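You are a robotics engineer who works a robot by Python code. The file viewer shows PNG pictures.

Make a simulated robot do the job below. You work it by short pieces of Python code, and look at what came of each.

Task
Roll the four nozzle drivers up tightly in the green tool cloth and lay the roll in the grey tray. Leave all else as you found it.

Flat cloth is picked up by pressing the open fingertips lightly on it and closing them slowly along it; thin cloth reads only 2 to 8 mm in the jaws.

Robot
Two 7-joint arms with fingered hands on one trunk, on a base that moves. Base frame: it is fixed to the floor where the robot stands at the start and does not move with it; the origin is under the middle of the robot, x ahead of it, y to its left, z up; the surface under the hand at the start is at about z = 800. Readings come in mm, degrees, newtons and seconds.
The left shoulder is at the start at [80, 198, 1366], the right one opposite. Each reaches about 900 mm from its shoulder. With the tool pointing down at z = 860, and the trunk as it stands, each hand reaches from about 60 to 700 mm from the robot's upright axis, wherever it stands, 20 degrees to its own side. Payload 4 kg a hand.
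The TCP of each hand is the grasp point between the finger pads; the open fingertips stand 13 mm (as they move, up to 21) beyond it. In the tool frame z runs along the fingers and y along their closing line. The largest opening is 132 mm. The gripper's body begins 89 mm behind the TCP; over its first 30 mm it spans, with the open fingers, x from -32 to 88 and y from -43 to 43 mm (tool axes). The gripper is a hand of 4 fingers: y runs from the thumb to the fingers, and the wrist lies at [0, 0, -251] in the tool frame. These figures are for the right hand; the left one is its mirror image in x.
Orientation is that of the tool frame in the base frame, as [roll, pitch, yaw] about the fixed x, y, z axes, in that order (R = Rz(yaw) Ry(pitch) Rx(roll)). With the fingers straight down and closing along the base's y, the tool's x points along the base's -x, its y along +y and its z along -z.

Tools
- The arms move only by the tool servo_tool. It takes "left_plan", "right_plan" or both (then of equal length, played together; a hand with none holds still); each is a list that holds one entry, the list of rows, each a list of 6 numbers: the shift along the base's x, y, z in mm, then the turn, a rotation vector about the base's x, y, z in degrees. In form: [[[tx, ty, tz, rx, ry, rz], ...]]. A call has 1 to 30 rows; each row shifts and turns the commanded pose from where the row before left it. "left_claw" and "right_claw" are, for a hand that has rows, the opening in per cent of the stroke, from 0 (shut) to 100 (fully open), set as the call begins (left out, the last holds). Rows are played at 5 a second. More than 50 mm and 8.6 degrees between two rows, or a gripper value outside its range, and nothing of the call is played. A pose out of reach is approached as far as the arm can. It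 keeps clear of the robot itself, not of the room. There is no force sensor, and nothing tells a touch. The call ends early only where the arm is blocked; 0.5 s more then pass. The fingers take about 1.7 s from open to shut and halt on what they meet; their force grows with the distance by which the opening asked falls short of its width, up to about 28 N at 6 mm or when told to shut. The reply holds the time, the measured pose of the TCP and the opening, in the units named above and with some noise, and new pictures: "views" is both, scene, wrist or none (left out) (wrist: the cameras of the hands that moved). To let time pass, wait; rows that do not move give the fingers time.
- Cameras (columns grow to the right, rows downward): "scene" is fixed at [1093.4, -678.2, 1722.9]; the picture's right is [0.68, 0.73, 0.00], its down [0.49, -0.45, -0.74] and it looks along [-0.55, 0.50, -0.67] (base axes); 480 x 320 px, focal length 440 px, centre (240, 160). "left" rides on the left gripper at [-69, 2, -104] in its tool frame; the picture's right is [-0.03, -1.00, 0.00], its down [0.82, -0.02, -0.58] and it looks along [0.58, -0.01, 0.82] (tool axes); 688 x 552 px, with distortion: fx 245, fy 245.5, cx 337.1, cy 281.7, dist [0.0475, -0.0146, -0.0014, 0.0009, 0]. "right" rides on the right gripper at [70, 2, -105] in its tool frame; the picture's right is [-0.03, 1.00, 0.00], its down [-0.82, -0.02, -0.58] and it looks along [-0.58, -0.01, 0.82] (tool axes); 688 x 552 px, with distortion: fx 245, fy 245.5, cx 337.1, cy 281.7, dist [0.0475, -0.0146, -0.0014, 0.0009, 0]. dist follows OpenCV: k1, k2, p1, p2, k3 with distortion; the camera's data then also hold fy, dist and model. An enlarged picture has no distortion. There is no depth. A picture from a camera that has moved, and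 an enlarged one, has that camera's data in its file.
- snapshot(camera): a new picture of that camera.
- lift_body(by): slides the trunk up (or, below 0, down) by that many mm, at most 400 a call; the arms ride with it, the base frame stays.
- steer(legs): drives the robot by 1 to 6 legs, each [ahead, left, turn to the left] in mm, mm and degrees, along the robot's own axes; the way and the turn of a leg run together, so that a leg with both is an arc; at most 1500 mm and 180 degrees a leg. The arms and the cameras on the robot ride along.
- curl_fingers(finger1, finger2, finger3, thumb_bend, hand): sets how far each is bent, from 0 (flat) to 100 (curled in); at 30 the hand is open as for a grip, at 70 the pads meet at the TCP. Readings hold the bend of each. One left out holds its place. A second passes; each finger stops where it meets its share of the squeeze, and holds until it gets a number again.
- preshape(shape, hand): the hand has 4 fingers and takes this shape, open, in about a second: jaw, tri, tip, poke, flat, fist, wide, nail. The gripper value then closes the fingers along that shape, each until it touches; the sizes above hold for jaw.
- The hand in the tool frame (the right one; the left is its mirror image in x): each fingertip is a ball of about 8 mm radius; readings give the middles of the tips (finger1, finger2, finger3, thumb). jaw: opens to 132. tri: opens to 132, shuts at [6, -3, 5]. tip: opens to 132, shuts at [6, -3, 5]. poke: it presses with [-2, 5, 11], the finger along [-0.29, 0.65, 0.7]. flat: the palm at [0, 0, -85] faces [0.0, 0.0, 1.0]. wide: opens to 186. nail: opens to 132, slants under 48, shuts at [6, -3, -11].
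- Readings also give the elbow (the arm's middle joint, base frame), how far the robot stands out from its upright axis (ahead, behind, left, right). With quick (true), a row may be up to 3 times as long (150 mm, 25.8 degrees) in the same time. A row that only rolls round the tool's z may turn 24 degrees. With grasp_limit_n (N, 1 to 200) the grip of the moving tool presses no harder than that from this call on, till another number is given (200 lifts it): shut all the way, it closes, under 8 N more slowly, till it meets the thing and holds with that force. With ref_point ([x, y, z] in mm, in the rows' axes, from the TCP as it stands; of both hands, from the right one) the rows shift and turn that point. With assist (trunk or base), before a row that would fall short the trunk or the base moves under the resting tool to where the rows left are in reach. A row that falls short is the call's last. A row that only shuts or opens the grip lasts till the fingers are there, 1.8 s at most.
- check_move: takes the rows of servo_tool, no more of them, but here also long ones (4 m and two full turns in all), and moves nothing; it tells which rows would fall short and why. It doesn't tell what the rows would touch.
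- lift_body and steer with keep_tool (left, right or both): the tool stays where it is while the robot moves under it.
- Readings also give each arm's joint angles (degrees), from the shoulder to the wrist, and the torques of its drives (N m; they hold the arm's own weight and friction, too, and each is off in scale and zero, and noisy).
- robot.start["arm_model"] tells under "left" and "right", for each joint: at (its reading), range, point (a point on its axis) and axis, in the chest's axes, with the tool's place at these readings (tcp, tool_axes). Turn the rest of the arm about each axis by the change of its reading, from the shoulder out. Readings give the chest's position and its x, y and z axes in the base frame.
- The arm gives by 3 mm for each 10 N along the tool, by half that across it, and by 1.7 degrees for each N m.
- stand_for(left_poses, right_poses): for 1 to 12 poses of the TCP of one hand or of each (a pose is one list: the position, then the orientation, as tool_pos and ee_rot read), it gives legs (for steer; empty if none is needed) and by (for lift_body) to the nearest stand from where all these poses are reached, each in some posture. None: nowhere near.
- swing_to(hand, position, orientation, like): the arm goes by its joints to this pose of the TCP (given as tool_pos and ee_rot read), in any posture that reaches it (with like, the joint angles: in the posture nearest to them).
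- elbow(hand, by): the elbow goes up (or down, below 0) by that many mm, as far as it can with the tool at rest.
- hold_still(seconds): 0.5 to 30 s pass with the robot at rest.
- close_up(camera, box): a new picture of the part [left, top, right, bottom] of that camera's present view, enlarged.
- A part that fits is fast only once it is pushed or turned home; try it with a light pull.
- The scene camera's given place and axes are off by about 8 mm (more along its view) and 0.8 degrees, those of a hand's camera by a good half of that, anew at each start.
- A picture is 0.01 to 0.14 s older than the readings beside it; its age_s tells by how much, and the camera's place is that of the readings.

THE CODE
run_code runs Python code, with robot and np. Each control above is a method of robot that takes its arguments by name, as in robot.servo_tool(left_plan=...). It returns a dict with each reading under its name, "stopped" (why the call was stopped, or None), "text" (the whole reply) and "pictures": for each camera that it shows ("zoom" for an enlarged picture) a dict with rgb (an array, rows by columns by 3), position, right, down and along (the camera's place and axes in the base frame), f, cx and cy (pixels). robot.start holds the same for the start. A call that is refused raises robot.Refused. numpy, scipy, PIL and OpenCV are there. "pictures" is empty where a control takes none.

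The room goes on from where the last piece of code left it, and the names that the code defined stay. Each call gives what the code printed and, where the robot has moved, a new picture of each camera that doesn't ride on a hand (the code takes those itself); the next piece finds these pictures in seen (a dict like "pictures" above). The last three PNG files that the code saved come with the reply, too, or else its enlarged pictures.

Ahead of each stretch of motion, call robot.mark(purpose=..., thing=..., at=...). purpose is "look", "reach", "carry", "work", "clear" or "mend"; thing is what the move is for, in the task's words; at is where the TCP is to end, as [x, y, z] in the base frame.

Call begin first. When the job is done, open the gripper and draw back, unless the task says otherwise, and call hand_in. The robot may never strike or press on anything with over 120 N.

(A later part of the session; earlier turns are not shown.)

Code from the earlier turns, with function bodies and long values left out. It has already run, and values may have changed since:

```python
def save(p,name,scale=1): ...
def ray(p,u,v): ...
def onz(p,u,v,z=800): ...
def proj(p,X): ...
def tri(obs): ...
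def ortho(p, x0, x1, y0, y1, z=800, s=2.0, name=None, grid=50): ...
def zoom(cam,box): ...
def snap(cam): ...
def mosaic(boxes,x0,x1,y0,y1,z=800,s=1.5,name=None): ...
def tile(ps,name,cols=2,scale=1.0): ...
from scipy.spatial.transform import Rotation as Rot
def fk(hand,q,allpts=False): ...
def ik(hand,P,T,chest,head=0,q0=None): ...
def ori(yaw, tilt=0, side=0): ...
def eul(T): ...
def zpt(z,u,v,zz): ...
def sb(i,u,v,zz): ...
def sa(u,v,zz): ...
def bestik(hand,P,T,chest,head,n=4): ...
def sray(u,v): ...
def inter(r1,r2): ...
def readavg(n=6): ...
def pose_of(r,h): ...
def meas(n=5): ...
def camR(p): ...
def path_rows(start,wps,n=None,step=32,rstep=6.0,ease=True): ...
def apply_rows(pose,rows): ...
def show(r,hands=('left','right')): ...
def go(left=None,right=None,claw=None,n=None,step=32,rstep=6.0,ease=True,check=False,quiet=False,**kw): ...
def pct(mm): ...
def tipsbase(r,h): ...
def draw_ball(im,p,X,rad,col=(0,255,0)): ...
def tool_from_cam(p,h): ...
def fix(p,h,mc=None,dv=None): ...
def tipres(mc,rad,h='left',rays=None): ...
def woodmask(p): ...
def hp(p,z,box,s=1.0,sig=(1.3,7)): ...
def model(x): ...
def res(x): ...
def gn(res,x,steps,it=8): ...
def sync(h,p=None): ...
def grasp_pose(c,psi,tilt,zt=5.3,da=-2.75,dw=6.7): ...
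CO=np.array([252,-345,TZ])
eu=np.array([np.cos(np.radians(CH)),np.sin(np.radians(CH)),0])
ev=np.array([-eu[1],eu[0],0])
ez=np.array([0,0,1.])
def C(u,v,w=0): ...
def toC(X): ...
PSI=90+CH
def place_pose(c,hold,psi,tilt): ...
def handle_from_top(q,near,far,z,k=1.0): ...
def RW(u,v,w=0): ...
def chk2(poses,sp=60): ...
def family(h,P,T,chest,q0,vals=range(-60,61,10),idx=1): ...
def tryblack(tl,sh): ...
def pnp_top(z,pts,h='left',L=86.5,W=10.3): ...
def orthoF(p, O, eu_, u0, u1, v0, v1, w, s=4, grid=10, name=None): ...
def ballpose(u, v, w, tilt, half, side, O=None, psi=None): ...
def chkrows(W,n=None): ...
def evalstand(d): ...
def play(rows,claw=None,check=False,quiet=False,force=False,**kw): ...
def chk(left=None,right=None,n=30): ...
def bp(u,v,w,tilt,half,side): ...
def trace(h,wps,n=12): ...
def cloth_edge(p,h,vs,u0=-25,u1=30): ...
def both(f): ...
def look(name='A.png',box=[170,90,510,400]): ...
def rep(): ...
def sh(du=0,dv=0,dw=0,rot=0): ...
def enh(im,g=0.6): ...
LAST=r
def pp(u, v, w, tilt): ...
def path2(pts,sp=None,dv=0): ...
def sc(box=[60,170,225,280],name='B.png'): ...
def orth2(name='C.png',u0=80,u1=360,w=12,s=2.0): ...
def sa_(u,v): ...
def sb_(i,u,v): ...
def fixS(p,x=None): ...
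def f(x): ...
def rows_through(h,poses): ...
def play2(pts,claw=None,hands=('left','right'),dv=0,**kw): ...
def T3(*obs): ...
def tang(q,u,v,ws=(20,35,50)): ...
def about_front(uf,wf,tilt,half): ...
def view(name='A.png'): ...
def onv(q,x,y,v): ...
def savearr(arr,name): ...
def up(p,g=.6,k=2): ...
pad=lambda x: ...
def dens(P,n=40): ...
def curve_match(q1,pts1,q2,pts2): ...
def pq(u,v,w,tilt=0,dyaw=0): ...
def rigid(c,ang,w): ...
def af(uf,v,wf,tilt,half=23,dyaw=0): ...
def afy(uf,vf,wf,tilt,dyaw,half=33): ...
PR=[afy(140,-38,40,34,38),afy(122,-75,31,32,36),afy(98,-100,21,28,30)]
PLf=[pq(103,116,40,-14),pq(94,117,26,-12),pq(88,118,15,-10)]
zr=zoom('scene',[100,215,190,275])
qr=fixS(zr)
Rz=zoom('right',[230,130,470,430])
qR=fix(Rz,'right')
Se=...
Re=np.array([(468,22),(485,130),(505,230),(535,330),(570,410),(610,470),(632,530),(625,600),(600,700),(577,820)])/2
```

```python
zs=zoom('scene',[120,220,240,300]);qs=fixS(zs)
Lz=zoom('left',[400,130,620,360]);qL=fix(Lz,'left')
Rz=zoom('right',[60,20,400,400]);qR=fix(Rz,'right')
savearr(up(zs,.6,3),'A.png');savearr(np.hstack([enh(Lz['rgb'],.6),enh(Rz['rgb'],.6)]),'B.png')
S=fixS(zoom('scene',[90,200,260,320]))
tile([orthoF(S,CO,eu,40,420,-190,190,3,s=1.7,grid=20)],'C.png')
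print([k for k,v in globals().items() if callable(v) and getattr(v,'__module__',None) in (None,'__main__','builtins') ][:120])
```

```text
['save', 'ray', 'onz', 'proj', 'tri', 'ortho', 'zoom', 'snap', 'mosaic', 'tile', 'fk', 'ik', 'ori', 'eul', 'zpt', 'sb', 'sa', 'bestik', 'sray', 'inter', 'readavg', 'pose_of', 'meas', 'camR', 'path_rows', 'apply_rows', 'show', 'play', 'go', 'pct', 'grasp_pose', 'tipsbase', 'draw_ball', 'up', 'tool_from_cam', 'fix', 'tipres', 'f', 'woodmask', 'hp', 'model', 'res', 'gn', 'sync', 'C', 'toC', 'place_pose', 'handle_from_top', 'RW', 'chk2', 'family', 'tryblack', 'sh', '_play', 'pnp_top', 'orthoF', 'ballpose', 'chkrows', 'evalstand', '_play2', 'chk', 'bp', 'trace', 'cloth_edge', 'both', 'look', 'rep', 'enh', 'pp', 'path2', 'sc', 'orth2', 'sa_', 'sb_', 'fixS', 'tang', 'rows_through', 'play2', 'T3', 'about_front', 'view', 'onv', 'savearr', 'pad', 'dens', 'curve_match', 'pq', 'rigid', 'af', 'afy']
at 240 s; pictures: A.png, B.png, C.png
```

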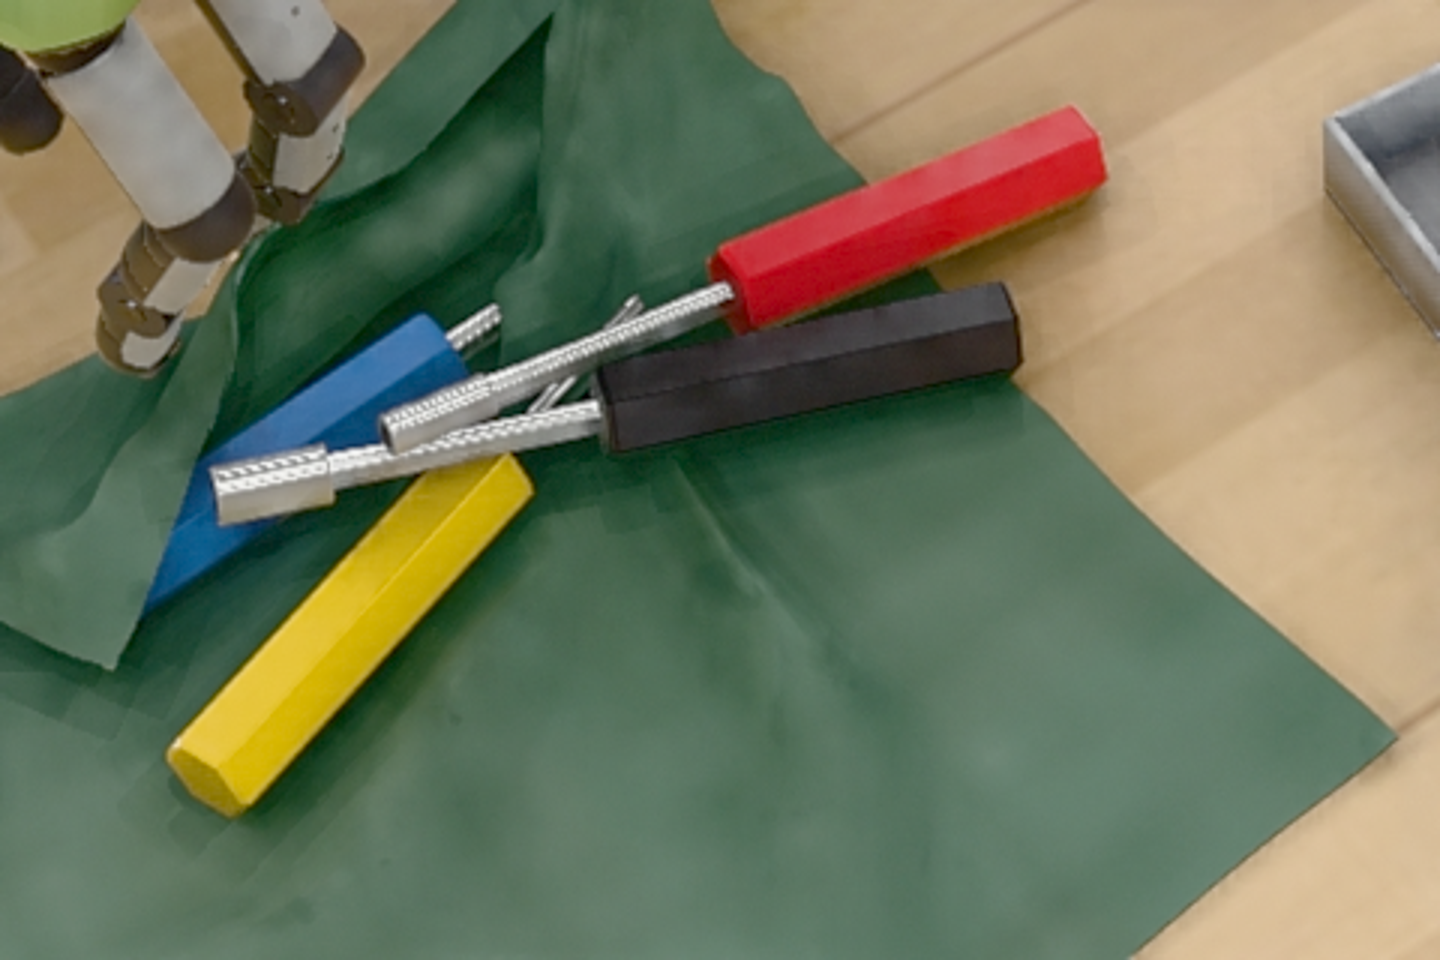

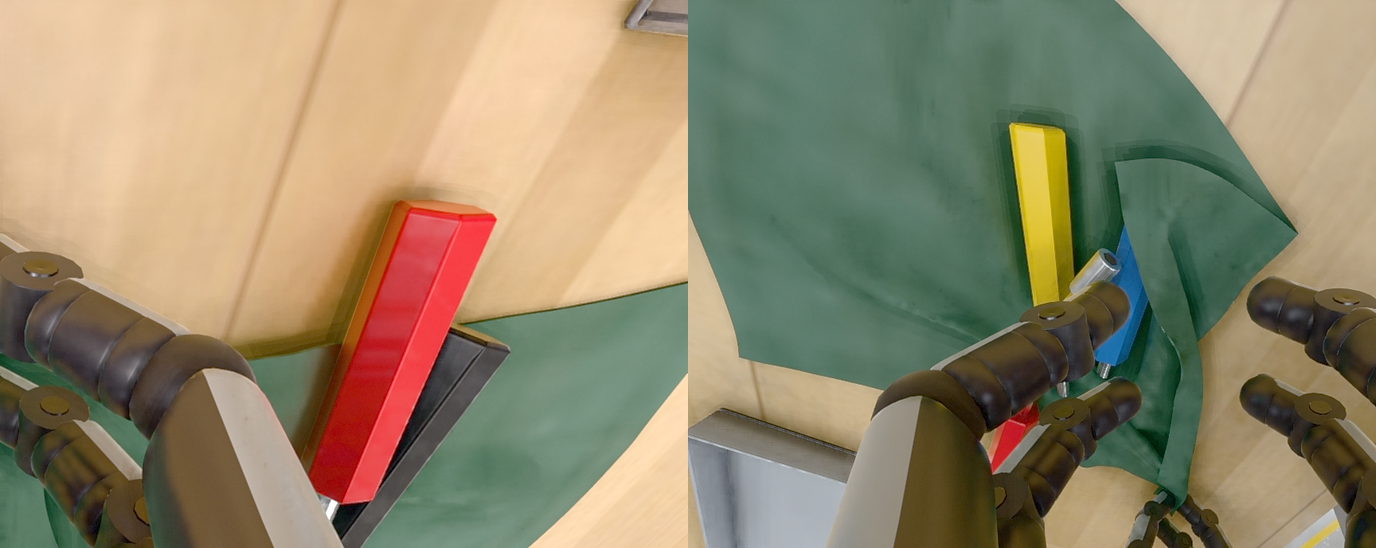

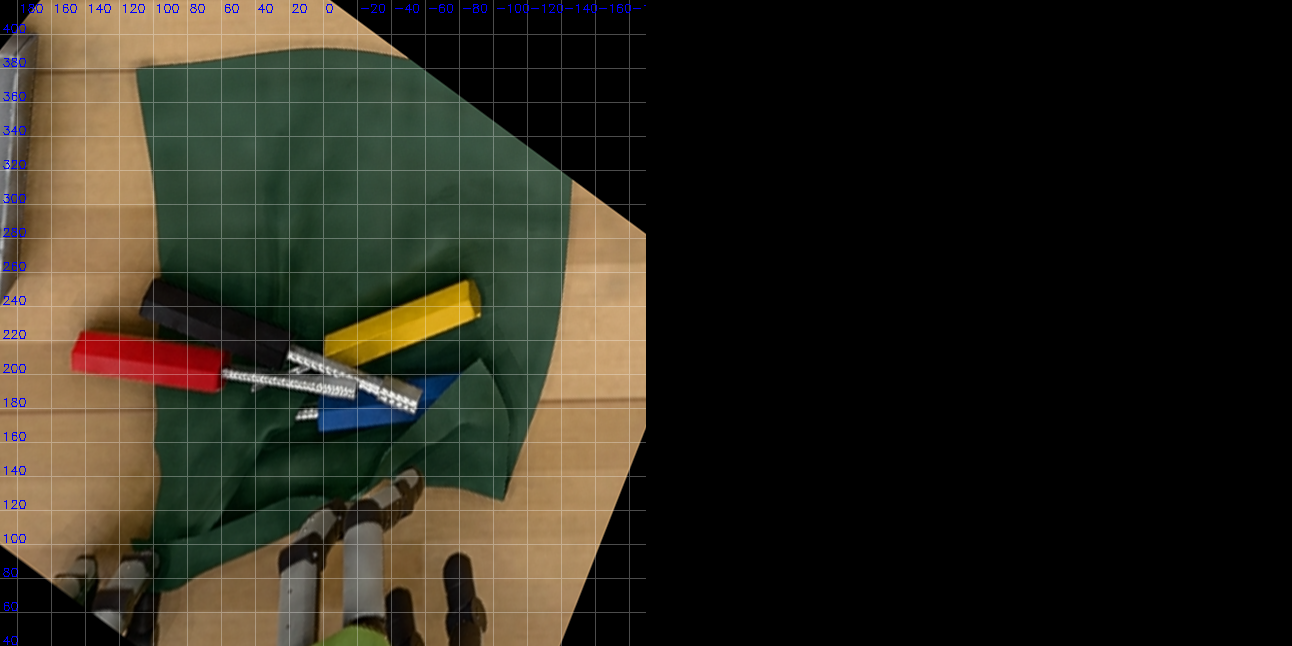

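```python
from scipy.optimize import least_squares
def fitdrv(obs,x0,wb=None,wt=1.0):
    # obs: (pic,x,y,s) s = mm from the butt; x = butt u,v,w, heading(deg, in the cloth frame), slope(deg)
    def ax(x):
        h,s=np.radians(x[3:5]);return C(*x[:3]),np.cos(s)*(np.cos(h)*eu+np.sin(h)*ev)+np.sin(s)*ez
    def rs(x):
        P,d=ax(x);o=[]
        for q,a_,b_,s in obs:
            oo,dd=ray(q,a_,b_);dd=dd/np.linalg.norm(dd);X=P+d*s-oo;o+=list(X-dd*(X@dd))
        if wb is not None:o.append(wt*(x[2]-wb))
        return o
    r_=least_squares(rs,x0);P,d=ax(r_.x)
    print('butt',np.round(r_.x[:3],1),'head,slope',np.round(r_.x[3:],1),'shoulder',np.round(toC(P+88*d),1),'tip',np.round(toC(P+172*d),1),'res',np.round(np.abs(r_.fun).max(),1))
    return P,d
RED=fitdrv([(qs,1090/3,146/3,0),(qs,733/3,292/3,88),(qs,388/3,435/3,172),(qL,443,212,0),(qL,338,492,88)],[220,140,10,-90,5],10.5)
BLK=fitdrv([(qs,1012/3,326/3,0),(qs,602/3,411/3,88),(qs,218/3,497/3,172),(qR,1111-688,258,172)],[255,100,12,-110,5],12)
YEL=fitdrv([(qs,203/3,780/3,0),(qs,505/3,470/3,88),(qR,1037-688,133,0),(qR,1063-688,392,122),(qs,634/3,303/3,135)],[250,-90,12,110,0],12)
```

```text
butt [219.7 141.5   9.9] head,slope [-91.    9.1] shoulder [218.1  54.6  23.8] tip [216.7 -28.3  37. ] res 1.7
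butt [252.7 100.8  11.7] head,slope [-106.1    6.9] shoulder [228.5  16.9  22.3] tip [205.5 -63.2  32.4] res 1.8
butt [250.7 -87.9  11.3] head,slope [111.6   2.3] shoulder [218.4  -6.2  14.9] tip [187.5  71.9  18.3] res 4.1
at 240 s; pictures: none, as the robot has not moved
```

```python
def pq(u,v,w,tilt=0,dyaw=0,side=0):
    T=ori(PSI+dyaw,tilt,side);return C(u,v,w)-T[:,2]*5.2,T
P,T=pq(220,137,12,0,0,8)
print([np.round(toC(P+T@np.array([x,0,5.2])),1) for x in (-18,18)])
sg=1 if toC(P+T@np.array([18,0,5.2]))[2]>toC(P+T@np.array([-18,0,5.2]))[2] else -1
vv=toC(P+T@np.array([18,0,5.2]))[1]<137
SIDE=sg if vv else -sg   # side angle sign that raises the -v pair
print(SIDE)
robot.mark(purpose='mend',thing='red nozzle driver: take it off the tangle',at=[float(x) for x in C(204,114,18)])
r=play({'left':rows_through('left',[pq(88,118,15,-10),pq(88,118,15,-10),pq(88,119,26,-9)])},claw={'left':pct(31)},quiet=True)
r=go(left=[pq(120,126,58,-6),pq(185,134,62,-2,0,3*SIDE),pq(219,138,42,0,0,5*SIDE)],step=28,quiet=True)
rep()
Lz=zoom('left',[230,130,470,400]);qL=fix(Lz,'left')
tile([orthoF(qL,CO,eu,150,290,40,180,14,s=3.9,grid=10),enh(Lz['rgb'],.6)],'A.png')
```

```text
[array([220. , 154.8,   9.5]), array([220. , 119.2,  14.5])]
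1
left tcp [222.8 137.7  48.4] cmd [219.  138.5  47.2] open 31.7 tips [[199.0, 119.0, 46.0], [200.0, 155.0, 42.0], [248.0, 119.0, 45.0], [247.0, 155.0, 42.0]] tq [3.72, 8.25, 5.44]
right tcp [167.5 -63.   89.1] cmd [166.  -64.   87.2] open 35.7 tips [[136.0, -60.0, 84.0], [155.0, -91.0, 83.0], [181.0, -34.0, 85.0], [200.0, -67.0, 84.0]] tq [0.57, 8.61, 5.49]
at 244 s; pictures: scene, A.png
```

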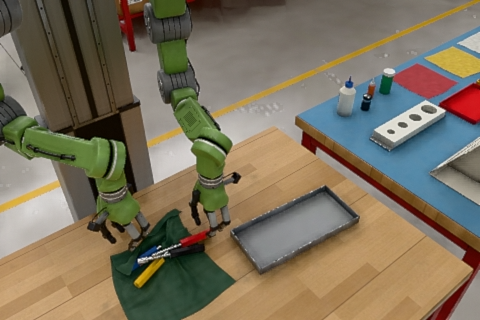

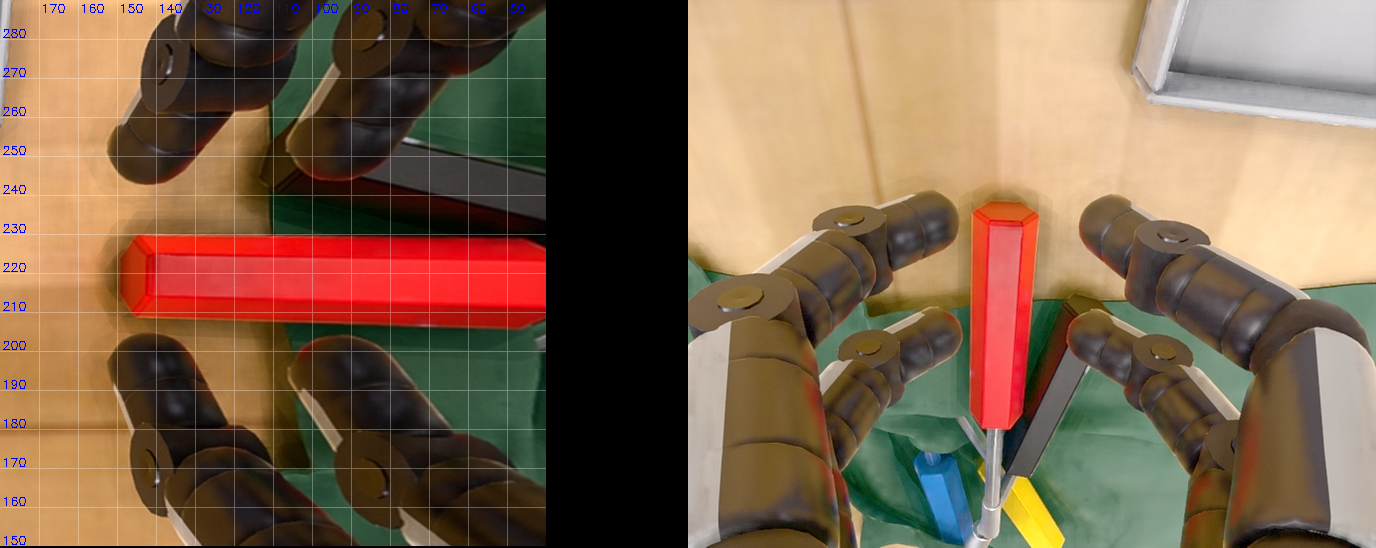

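```python
pts=[pq(217,139,30,0,0,6),pq(217,139,18,0,0,7),pq(215,139,12,0,1,7),pq(208,139,12,0,2,7),pq(201,137,12,0,4,7),pq(200,128,12.5,0,5,7),pq(201,118,13,0,5,7),pq(201.5,115,13,0,5,7)]
r=play({'left':rows_through('left',pts)},quiet=True)
rep()
Lz=zoom('left',[230,130,470,400]);qL=fix(Lz,'left')
tile([orthoF(qL,CO,eu,150,290,40,180,14,s=3.9,grid=10),enh(Lz['rgb'],.6)],'A.png')
```

```text
left tcp [201.9 116.3  18.1] cmd [201.4 115.6  18.2] open 32.0 tips [[180.0, 95.0, 16.0], [177.0, 132.0, 11.0], [223.0, 137.0, 11.0], [228.0, 100.0, 15.0]] tq [3.09, 7.92, 6.05]
right tcp [167.3 -63.1  89.1] cmd [166.  -64.   87.2] open 35.7 tips [[136.0, -60.0, 84.0], [154.0, -91.0, 83.0], [181.0, -34.0, 85.0], [199.0, -67.0, 84.0]] tq [-0.11, 9.07, 5.59]
at 246 s; pictures: scene, A.png
```

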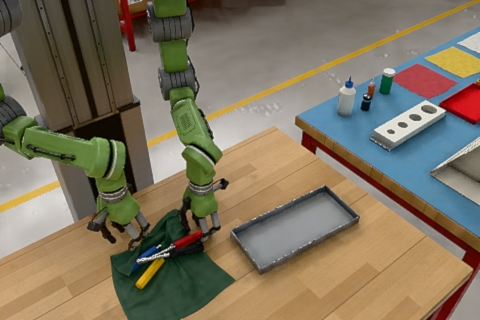

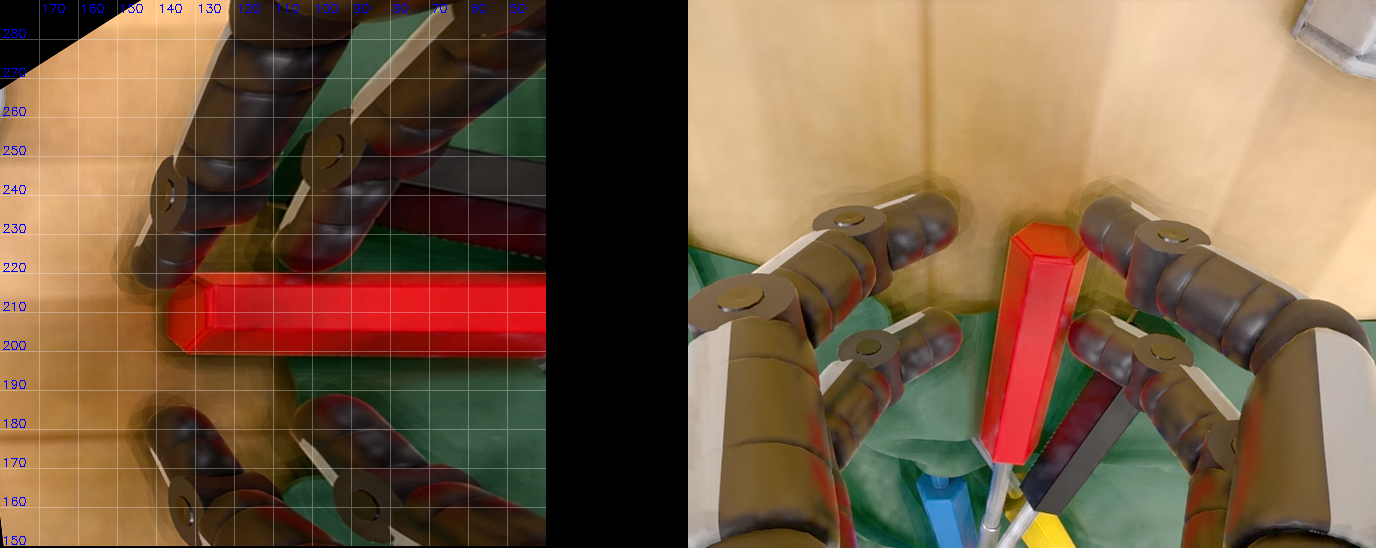

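```python
pts=[pq(198,115,13,0,2,7),pq(201,114,13,0,1,7),pq(201.5,107,13.5,0,1,7),pq(201.5,101,14,0,1,7)]
r=play({'left':rows_through('left',pts)},quiet=True)
rep()
Lz=zoom('left',[230,130,470,400]);qL=fix(Lz,'left')
tile([orthoF(qL,CO,eu,150,290,40,180,14,s=3.9,grid=10),enh(Lz['rgb'],.6)],'A.png')
```

```text
left tcp [202.5 100.9  18.2] cmd [201.5 101.6  19.2] open 32.0 tips [[179.0, 81.0, 16.0], [179.0, 118.0, 11.0], [225.0, 120.0, 11.0], [228.0, 82.0, 15.0]] tq [3.08, 7.82, 5.99]
right tcp [167.3 -63.1  89.1] cmd [166.  -64.   87.2] open 35.7 tips [[136.0, -60.0, 84.0], [154.0, -91.0, 83.0], [181.0, -34.0, 85.0], [199.0, -67.0, 84.0]] tq [0.61, 8.51, 5.64]
at 247 s; pictures: scene, A.png
```

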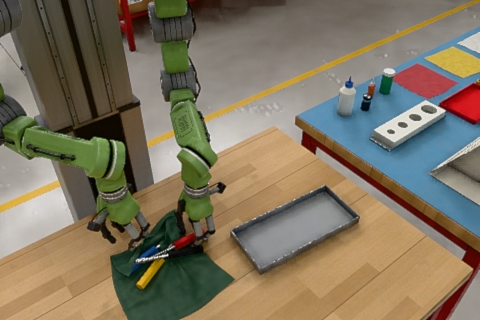

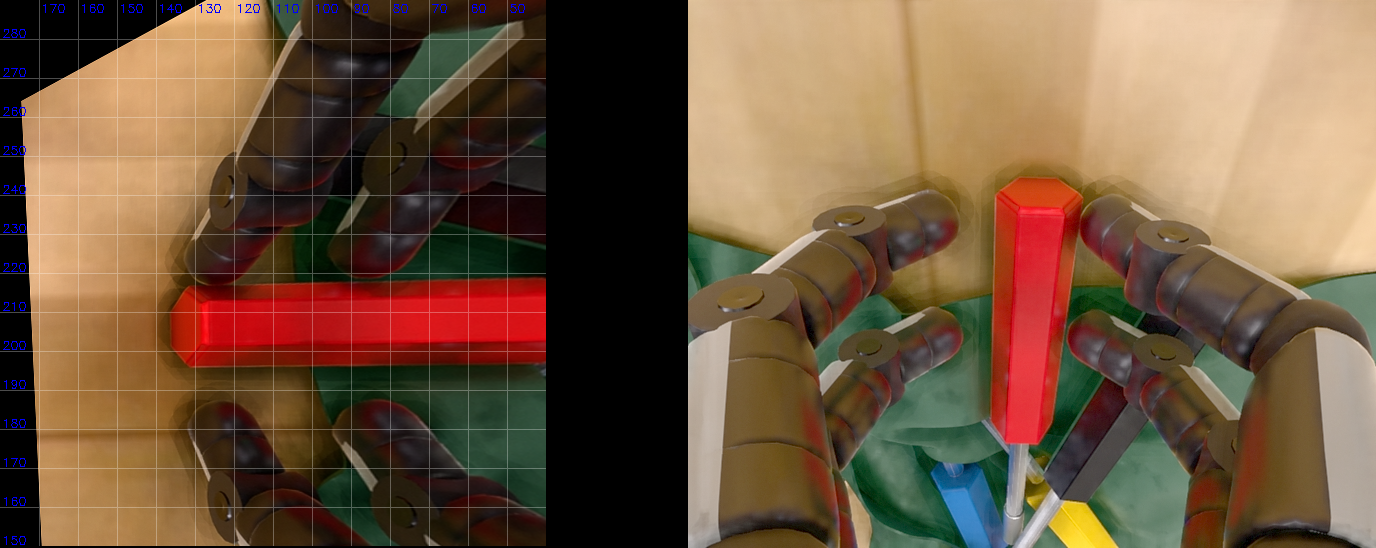

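```python
r=play({'left':[sh(3,0,-0.8),sh(0),sh(0),sh(0)]},claw={'left':pct(8)},quiet=True,grasp_limit_n=16)
rep()
r=play({'left':rows_through('left',[pq(204.5,102,19,0,1,7),pq(205,103,28,0,1,7),pq(208,104,40,0,1,6),pq(214,104,52,0,1,4)])},quiet=True)
rep();a,b=view();z=sc([100,190,250,290])
```

```text
left tcp [205.5  99.9  17.8] cmd [204.5 101.6  18.4] open 16.8 tips [[191.0, 81.0, 16.0], [190.0, 117.0, 11.0], [222.0, 82.0, 15.0], [221.0, 119.0, 12.0]] tq [2.99, 7.9, 5.64]
right tcp [167.3 -63.1  89.2] cmd [166.  -64.   87.2] open 35.7 tips [[136.0, -60.0, 84.0], [154.0, -91.0, 84.0], [181.0, -34.0, 85.0], [199.0, -67.0, 84.0]] tq [0.6, 8.83, 5.69]
left tcp [215.5 103.7  55.9] cmd [214.  104.4  57.2] open 15.9 tips [[203.0, 86.0, 53.0], [200.0, 121.0, 49.0], [229.0, 86.0, 53.0], [231.0, 123.0, 51.0]] tq [4.37, 8.99, 5.58]
right tcp [167.7 -64.   88.1] cmd [166.  -64.   87.2] open 35.7 tips [[137.0, -61.0, 83.0], [155.0, -92.0, 82.0], [181.0, -35.0, 84.0], [200.0, -68.0, 83.0]] tq [0.23, 8.47, 5.58]
at 250 s; pictures: scene, A.png, B.png
```

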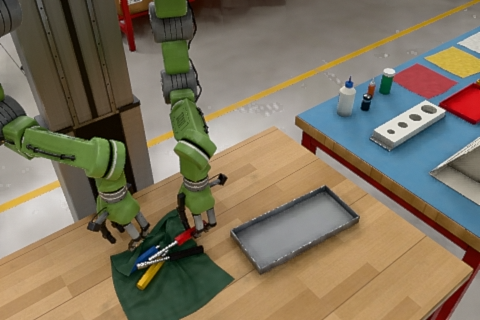

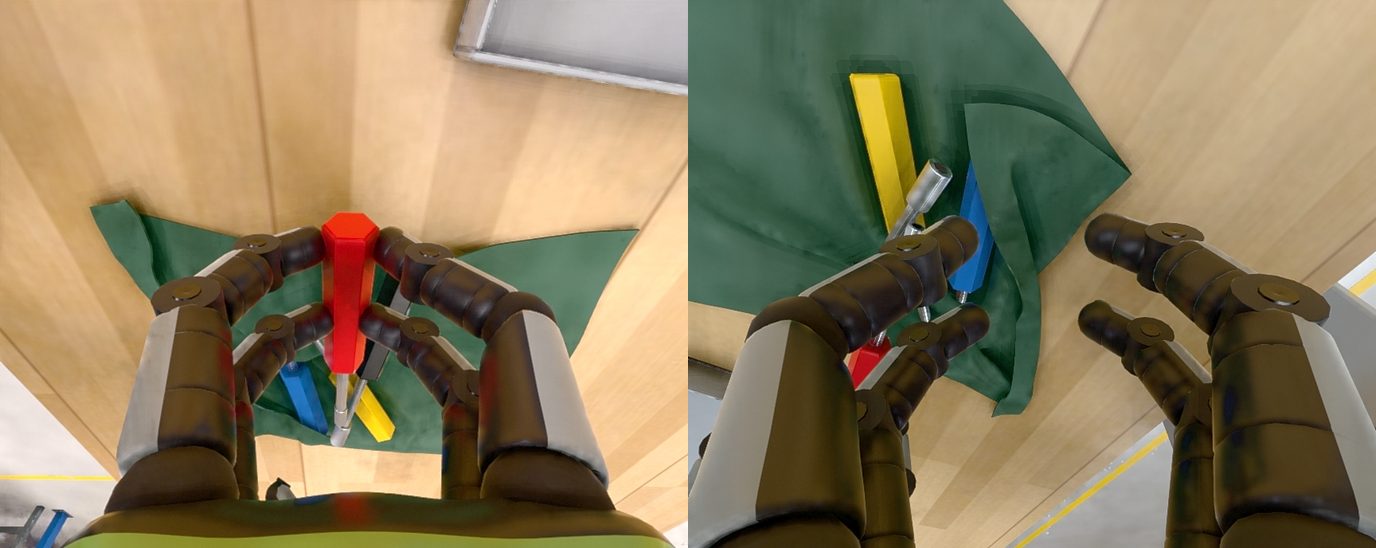

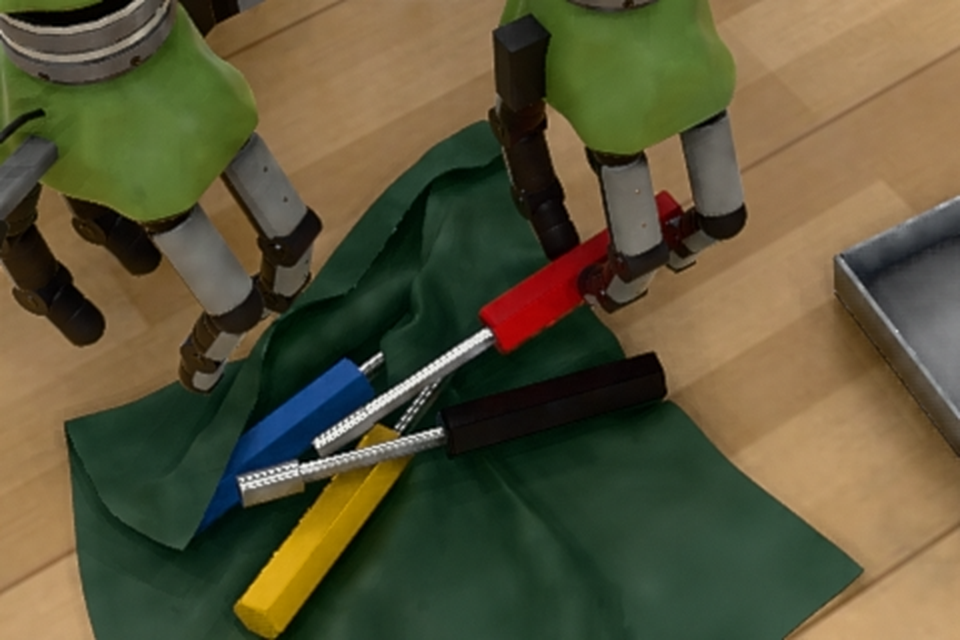

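```python
qz=fixS(z)
RED=fitdrv([(qz,490/2,335/2,88),(qz,317/2,447/2,172),(a,350,227,0),(a,343,370,88),(a,338,441,172)],[215,130,55,-90,-5])
def inhand(h,Pd):
    P,T=meas(h) if False else (np.array(LAST[h+'_tool_pos']),Rot.from_euler('xyz',LAST[h+'_ee_rot'],degrees=True).as_matrix())
    return T.T@(Pd[0]-P),T.T@Pd[1]
HR=inhand('left',RED);print(np.round(HR[0],1),np.round(HR[1],3))
BLK=fitdrv([(qz,661/2,376/2,0),(qz,447/2,435/2,88),(qz,241/2,492/2,172),(b,938-688,168,172)],[255,100,12,-110,5],12)
```

```text
butt [215.9 130.3  47.4] head,slope [-88.4  -2.6] shoulder [218.4  42.4  43.4] tip [220.8 -41.5  39.7] res 3.0
[-27.1  -1.    6.7] [ 0.993 -0.006  0.114]
butt [255.5  95.9  11.7] head,slope [-102.1    6.9] shoulder [237.2  10.5  22.3] tip [219.7 -71.   32.5] res 1.4
at 250 s; pictures: none, as the robot has not moved
```

```python
zs=zoom('scene',[140,205,224,270]);qs=fixS(zs)
Lz=zoom('left',[290,180,410,420]);qL=fix(Lz,'left')
import cv2
def overlay(q,Pds,k=2,g=.6):
    im=up(q,g,k).copy()
    for P,d in Pds:
        for s,rr in ((0,10),(88,10),(172,5)):
            e1=np.cross(d,ez);e1/=np.linalg.norm(e1);e2=np.cross(d,e1)
            pts=proj(q,[P+d*s+rr*(np.cos(t)*e1+np.sin(t)*e2) for t in np.linspace(0,6.29,24)])*k
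            cv2.polylines(im,[pts.round().astype(np.int32)],False,(0,255,255),1)
        pts=proj(q,[P,P+172*d])*k;cv2.polylines(im,[pts.round().astype(np.int32)],False,(255,0,255),1)
    return im
A_=overlay(qs,[RED,BLK],2);B_=overlay(qL,[RED],1)
savearr(np.hstack([A_,np.pad(B_,((0,92),(0,0),(0,0)))]),'A.png')
```

```text
at 250 s; pictures: A.png
```

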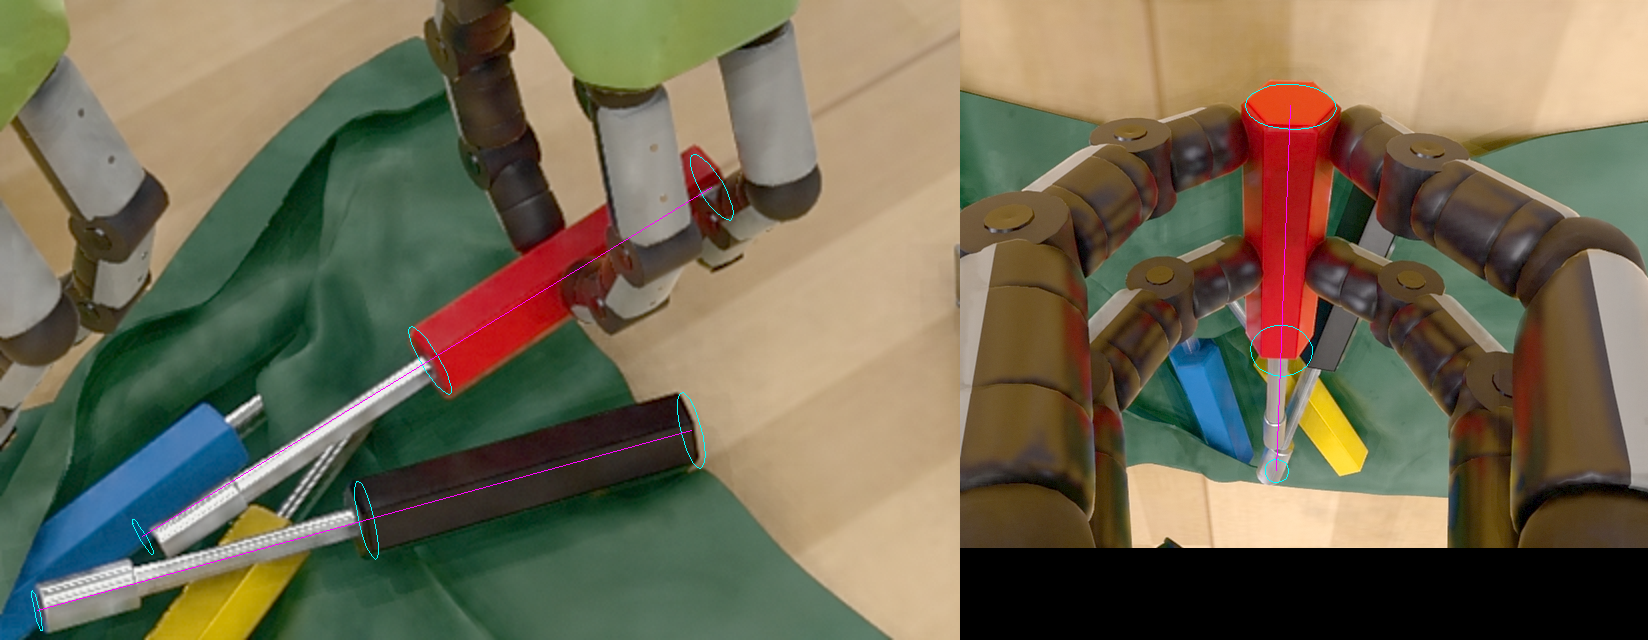

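```python
robot.mark(purpose='mend',thing='red nozzle driver: lay it on the flat part of the cloth',at=[float(x) for x in C(335,44,24)])
r=go(left=[pq(223,104,67,0,0,9),pq(255,99,71,0,-1,11),pq(295,78,63,0,-1.5,13),pq(331,50,34,0,-1.5,14)],step=20,quiet=True)
rep();a,b=view();z=sc([110,210,260,310])
```

```text
left tcp [333.5  50.1  38.6] cmd [331.   51.3  39. ] open 16.1 tips [[320.0, 33.0, 39.0], [318.0, 67.0, 29.0], [346.0, 31.0, 39.0], [350.0, 67.0, 30.0]] tq [9.04, 10.34, 6.22]
right tcp [167.8 -64.   88.1] cmd [166.  -64.   87.2] open 35.7 tips [[137.0, -61.0, 83.0], [155.0, -92.0, 82.0], [181.0, -35.0, 84.0], [200.0, -68.0, 83.0]] tq [-0.27, 8.77, 5.51]
at 252 s; pictures: scene, A.png, B.png
```

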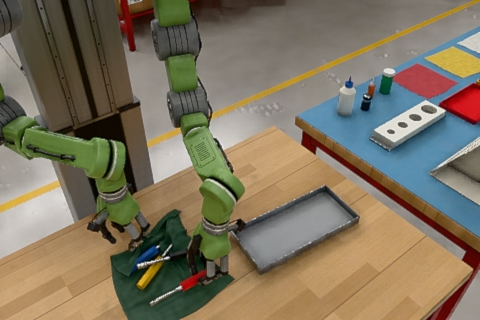

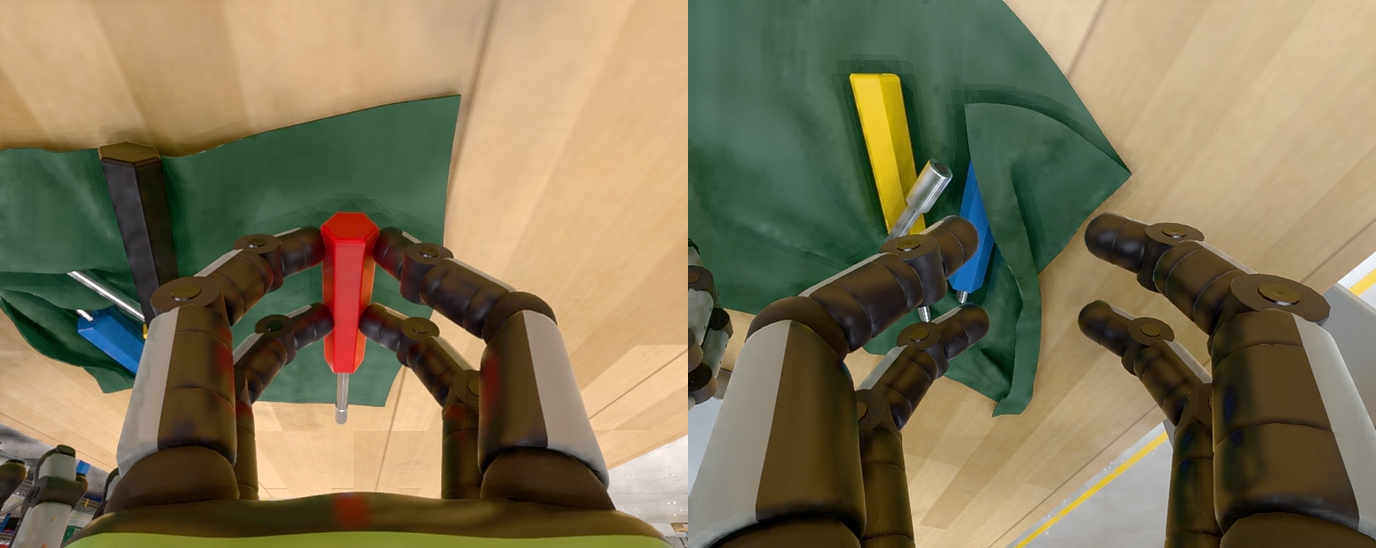

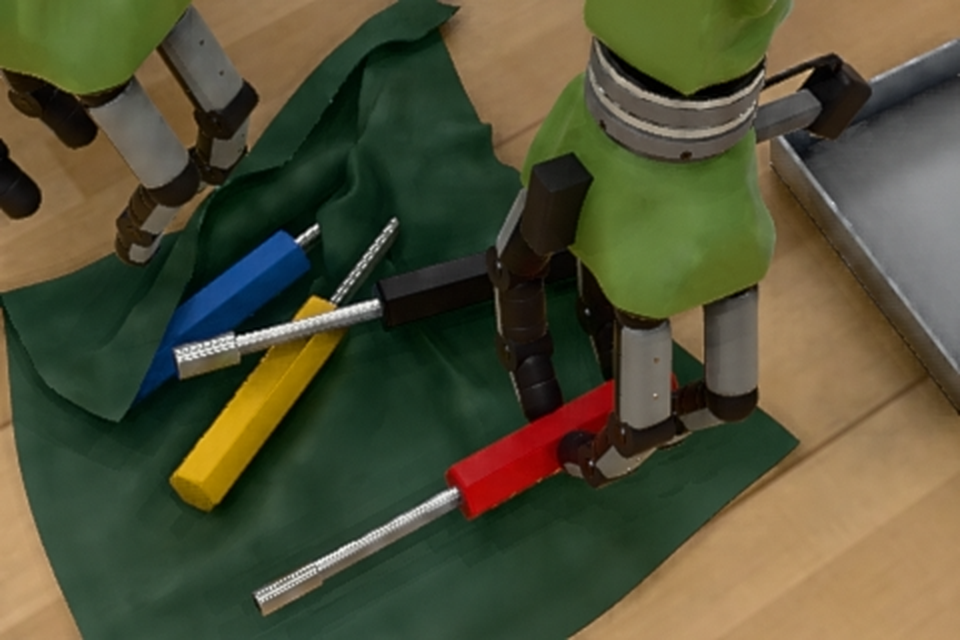

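```python
qz=fixS(z)
RED=fitdrv([(qz,458/2,494/2,88),(qz,258/2,604/2,169),(a,350,227,0),(a,343,365,88),(a,341,420,169)],[335,75,28,-90,5])
HR=inhand('left',RED);print(np.round(HR[0],1),np.round(HR[1],3))
L=snap('left');R=snap('right');S=fixS(zoom('scene',[90,200,260,320]))
tile([orthoF(fix(L,'left'),CO,eu,120,420,-180,150,3,s=1.4,grid=20),orthoF(fix(R,'right'),CO,eu,120,420,-180,150,3,s=1.4,grid=20),orthoF(S,CO,eu,120,420,-180,150,3,s=1.4,grid=20)],'C.png')
```

```text
butt [334.3  75.9  28.3] head,slope [-91.2   2.6] shoulder [332.5 -12.   32.2] tip [330.8 -95.9  36. ] res 1.8
[-27.5  -0.1   4. ] [ 0.982 -0.006  0.191]
at 252 s; pictures: C.png
```

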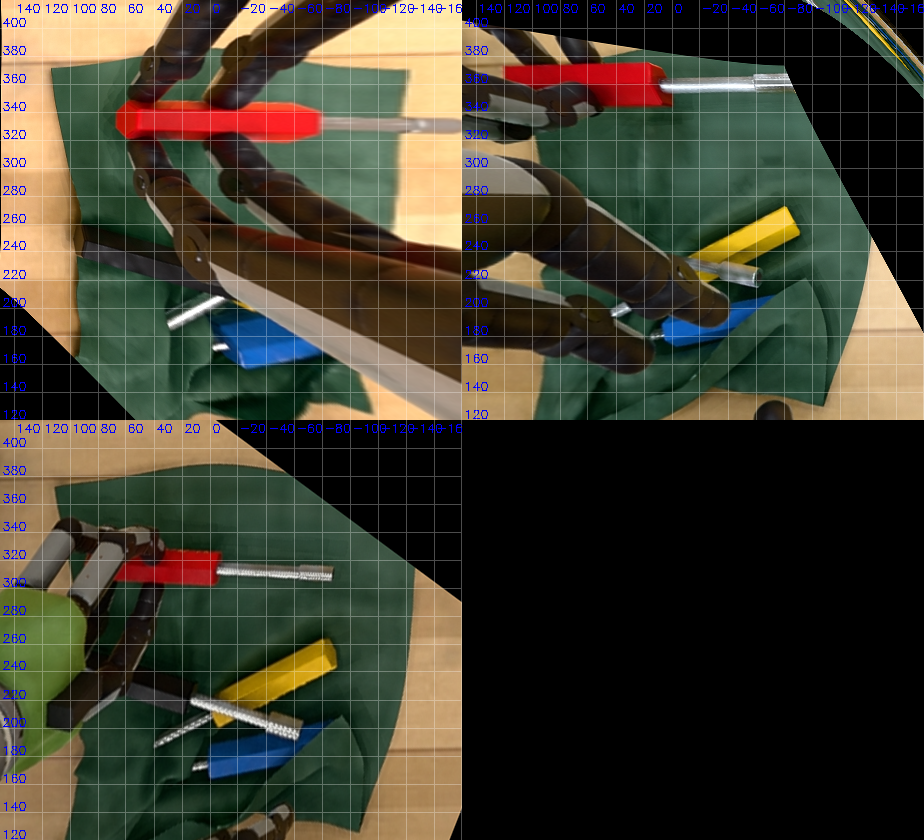

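```python
def place_from(hold,butt,head,slope,T0):
    # pose that puts the held driver's butt/axis as asked, with the least turn from T0
    h,s=np.radians([head,slope]);d=np.cos(s)*(np.cos(h)*eu+np.sin(h)*ev)+np.sin(s)*ez
    d0=T0@hold[1];ax=np.cross(d0,d);ang=np.arctan2(np.linalg.norm(ax),d0@d)
    T=Rot.from_rotvec(ax/(np.linalg.norm(ax)+1e-12)*ang).as_matrix()@T0
    return C(*butt)-T@hold[0],T
def curT(h): return Rot.from_euler('xyz',LAST[h+'_ee_rot'],degrees=True).as_matrix()
Pp=place_from(HR,(331,72.5,12.6),-90,-0.5,curT('left'));print(np.round(toC(Pp[0]),1))
r=go(left=[Pp],n=4,quiet=True);rep()
r=play({'left':[sh(0),sh(0,0,6),sh(0,0,14)]},claw={'left':pct(27)},quiet=True)
def grip_pose(Pd,s,below,tilt=0,sign=1,dside=0):
    P,d=Pd;c=toC(P+d*s);head=np.degrees(np.arctan2(d@ev,d@eu));sl=np.degrees(np.arcsin(d[2]))
    dy=head+90 if head<0 else head-90
    side=sl if head<0 else -sl
    return lambda dw=0,du=0:pq(c[0]+du,c[1],c[2]-below+dw,tilt,dy,side+dside)
G=grip_pose(BLK,52,4)
print(np.round(toC(G()[0]),1))
robot.mark(purpose='mend',thing='black nozzle driver: take it off the tangle',at=[float(x) for x in G()[0]])
r=go(left=[pq(315,46,56,0,-4,10),pq(270,46,58,0,-10,8),G(27,-1)],step=26,quiet=True)
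rep()
Lz=zoom('left',[190,110,560,440]);qL=fix(Lz,'left')
savearr(overlay(qL,[BLK],1),'A.png');z=sc([110,210,260,310])
```

```text
[330.7  46.2  21.5]
left tcp [333.1  45.6  19.8] cmd [330.7  46.2  21.5] open 16.1 tips [[320.0, 28.0, 19.0], [318.0, 63.0, 11.0], [346.0, 27.0, 19.0], [349.0, 63.0, 13.0]] tq [9.6, 10.54, 6.03]
right tcp [168.  -64.1  88. ] cmd [166.  -64.   87.2] open 35.7 tips [[137.0, -61.0, 83.0], [155.0, -92.0, 82.0], [181.0, -35.0, 84.0], [200.0, -68.0, 83.0]] tq [-0.07, 9.36, 5.64]
[244.8  46.   19.1]
left tcp [244.6  45.8  46.4] cmd [243.8  46.   46.1] open 25.0 tips [[221.0, 32.0, 44.0], [227.0, 67.0, 40.0], [261.0, 24.0, 43.0], [269.0, 58.0, 38.0]] tq [6.49, 9.06, 5.77]
right tcp [167.6 -63.9  88.2] cmd [166.  -64.   87.2] open 35.7 tips [[136.0, -61.0, 83.0], [155.0, -92.0, 83.0], [181.0, -35.0, 84.0], [200.0, -68.0, 83.0]] tq [0.43, 8.85, 5.72]
at 258 s; pictures: scene, A.png, B.png
```

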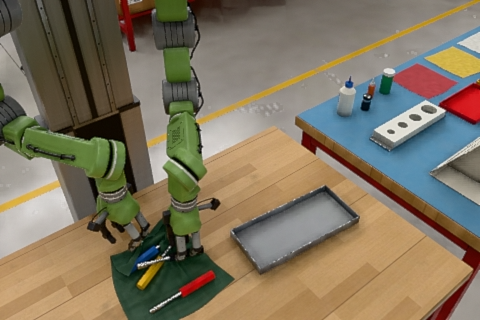

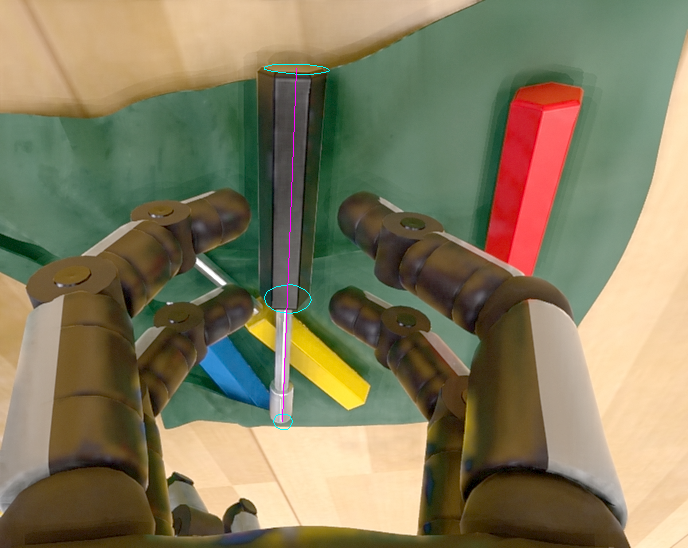

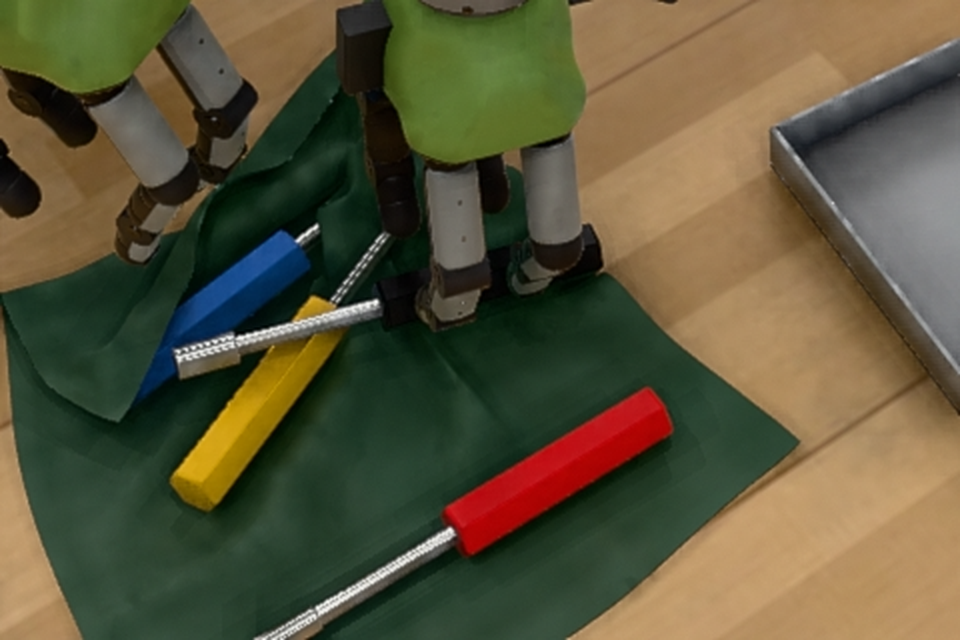

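```python
G=grip_pose(BLK,54,4.8,dside=-1)
r=go(left=[G(0,-2)],n=3,quiet=True);rep()
r=play({'left':[sh(0)]*3},claw={'left':pct(8)},quiet=True,grasp_limit_n=16);rep()
r=play({'left':[sh(0,0,5),sh(0,1,10),sh(0,4,14),sh(0,8,14)]},quiet=True)
rep();a,b=view();z=sc([100,190,250,290])
```

```text
left tcp [242.3  43.4  18.5] cmd [242.4  44.   18.6] open 25.1 tips [[219.0, 29.0, 15.0], [225.0, 65.0, 12.0], [259.0, 22.0, 15.0], [267.0, 56.0, 11.0]] tq [6.52, 8.9, 5.26]
right tcp [167.7 -64.1  88.1] cmd [166.  -64.   87.2] open 35.7 tips [[137.0, -61.0, 83.0], [155.0, -92.0, 82.0], [181.0, -36.0, 84.0], [200.0, -68.0, 83.0]] tq [0.12, 8.4, 5.3]
left tcp [242.4  43.4  18.1] cmd [242.4  44.   18.6] open 8.0 tips [[233.0, 26.0, 19.0], [243.0, 25.0, 19.0], [242.0, 62.0, 16.0], [252.0, 60.0, 14.0]] tq [6.68, 9.49, 5.82]
right tcp [167.7 -64.   88.1] cmd [166.  -64.   87.2] open 35.7 tips [[137.0, -61.0, 83.0], [155.0, -92.0, 82.0], [181.0, -35.0, 84.0], [200.0, -68.0, 83.0]] tq [0.58, 8.39, 5.19]
left tcp [242.6  58.6  61.2] cmd [242.4  57.   61.6] open 6.6 tips [[229.0, 43.0, 58.0], [236.0, 77.0, 54.0], [249.0, 39.0, 59.0], [257.0, 74.0, 54.0]] tq [6.13, 9.7, 5.59]
right tcp [167.6 -63.9  88.2] cmd [166.  -64.   87.2] open 35.7 tips [[136.0, -61.0, 83.0], [155.0, -92.0, 83.0], [181.0, -35.0, 84.0], [200.0, -68.0, 83.0]] tq [-0.45, 8.72, 5.5]
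at 261 s; pictures: scene, A.png, B.png
```

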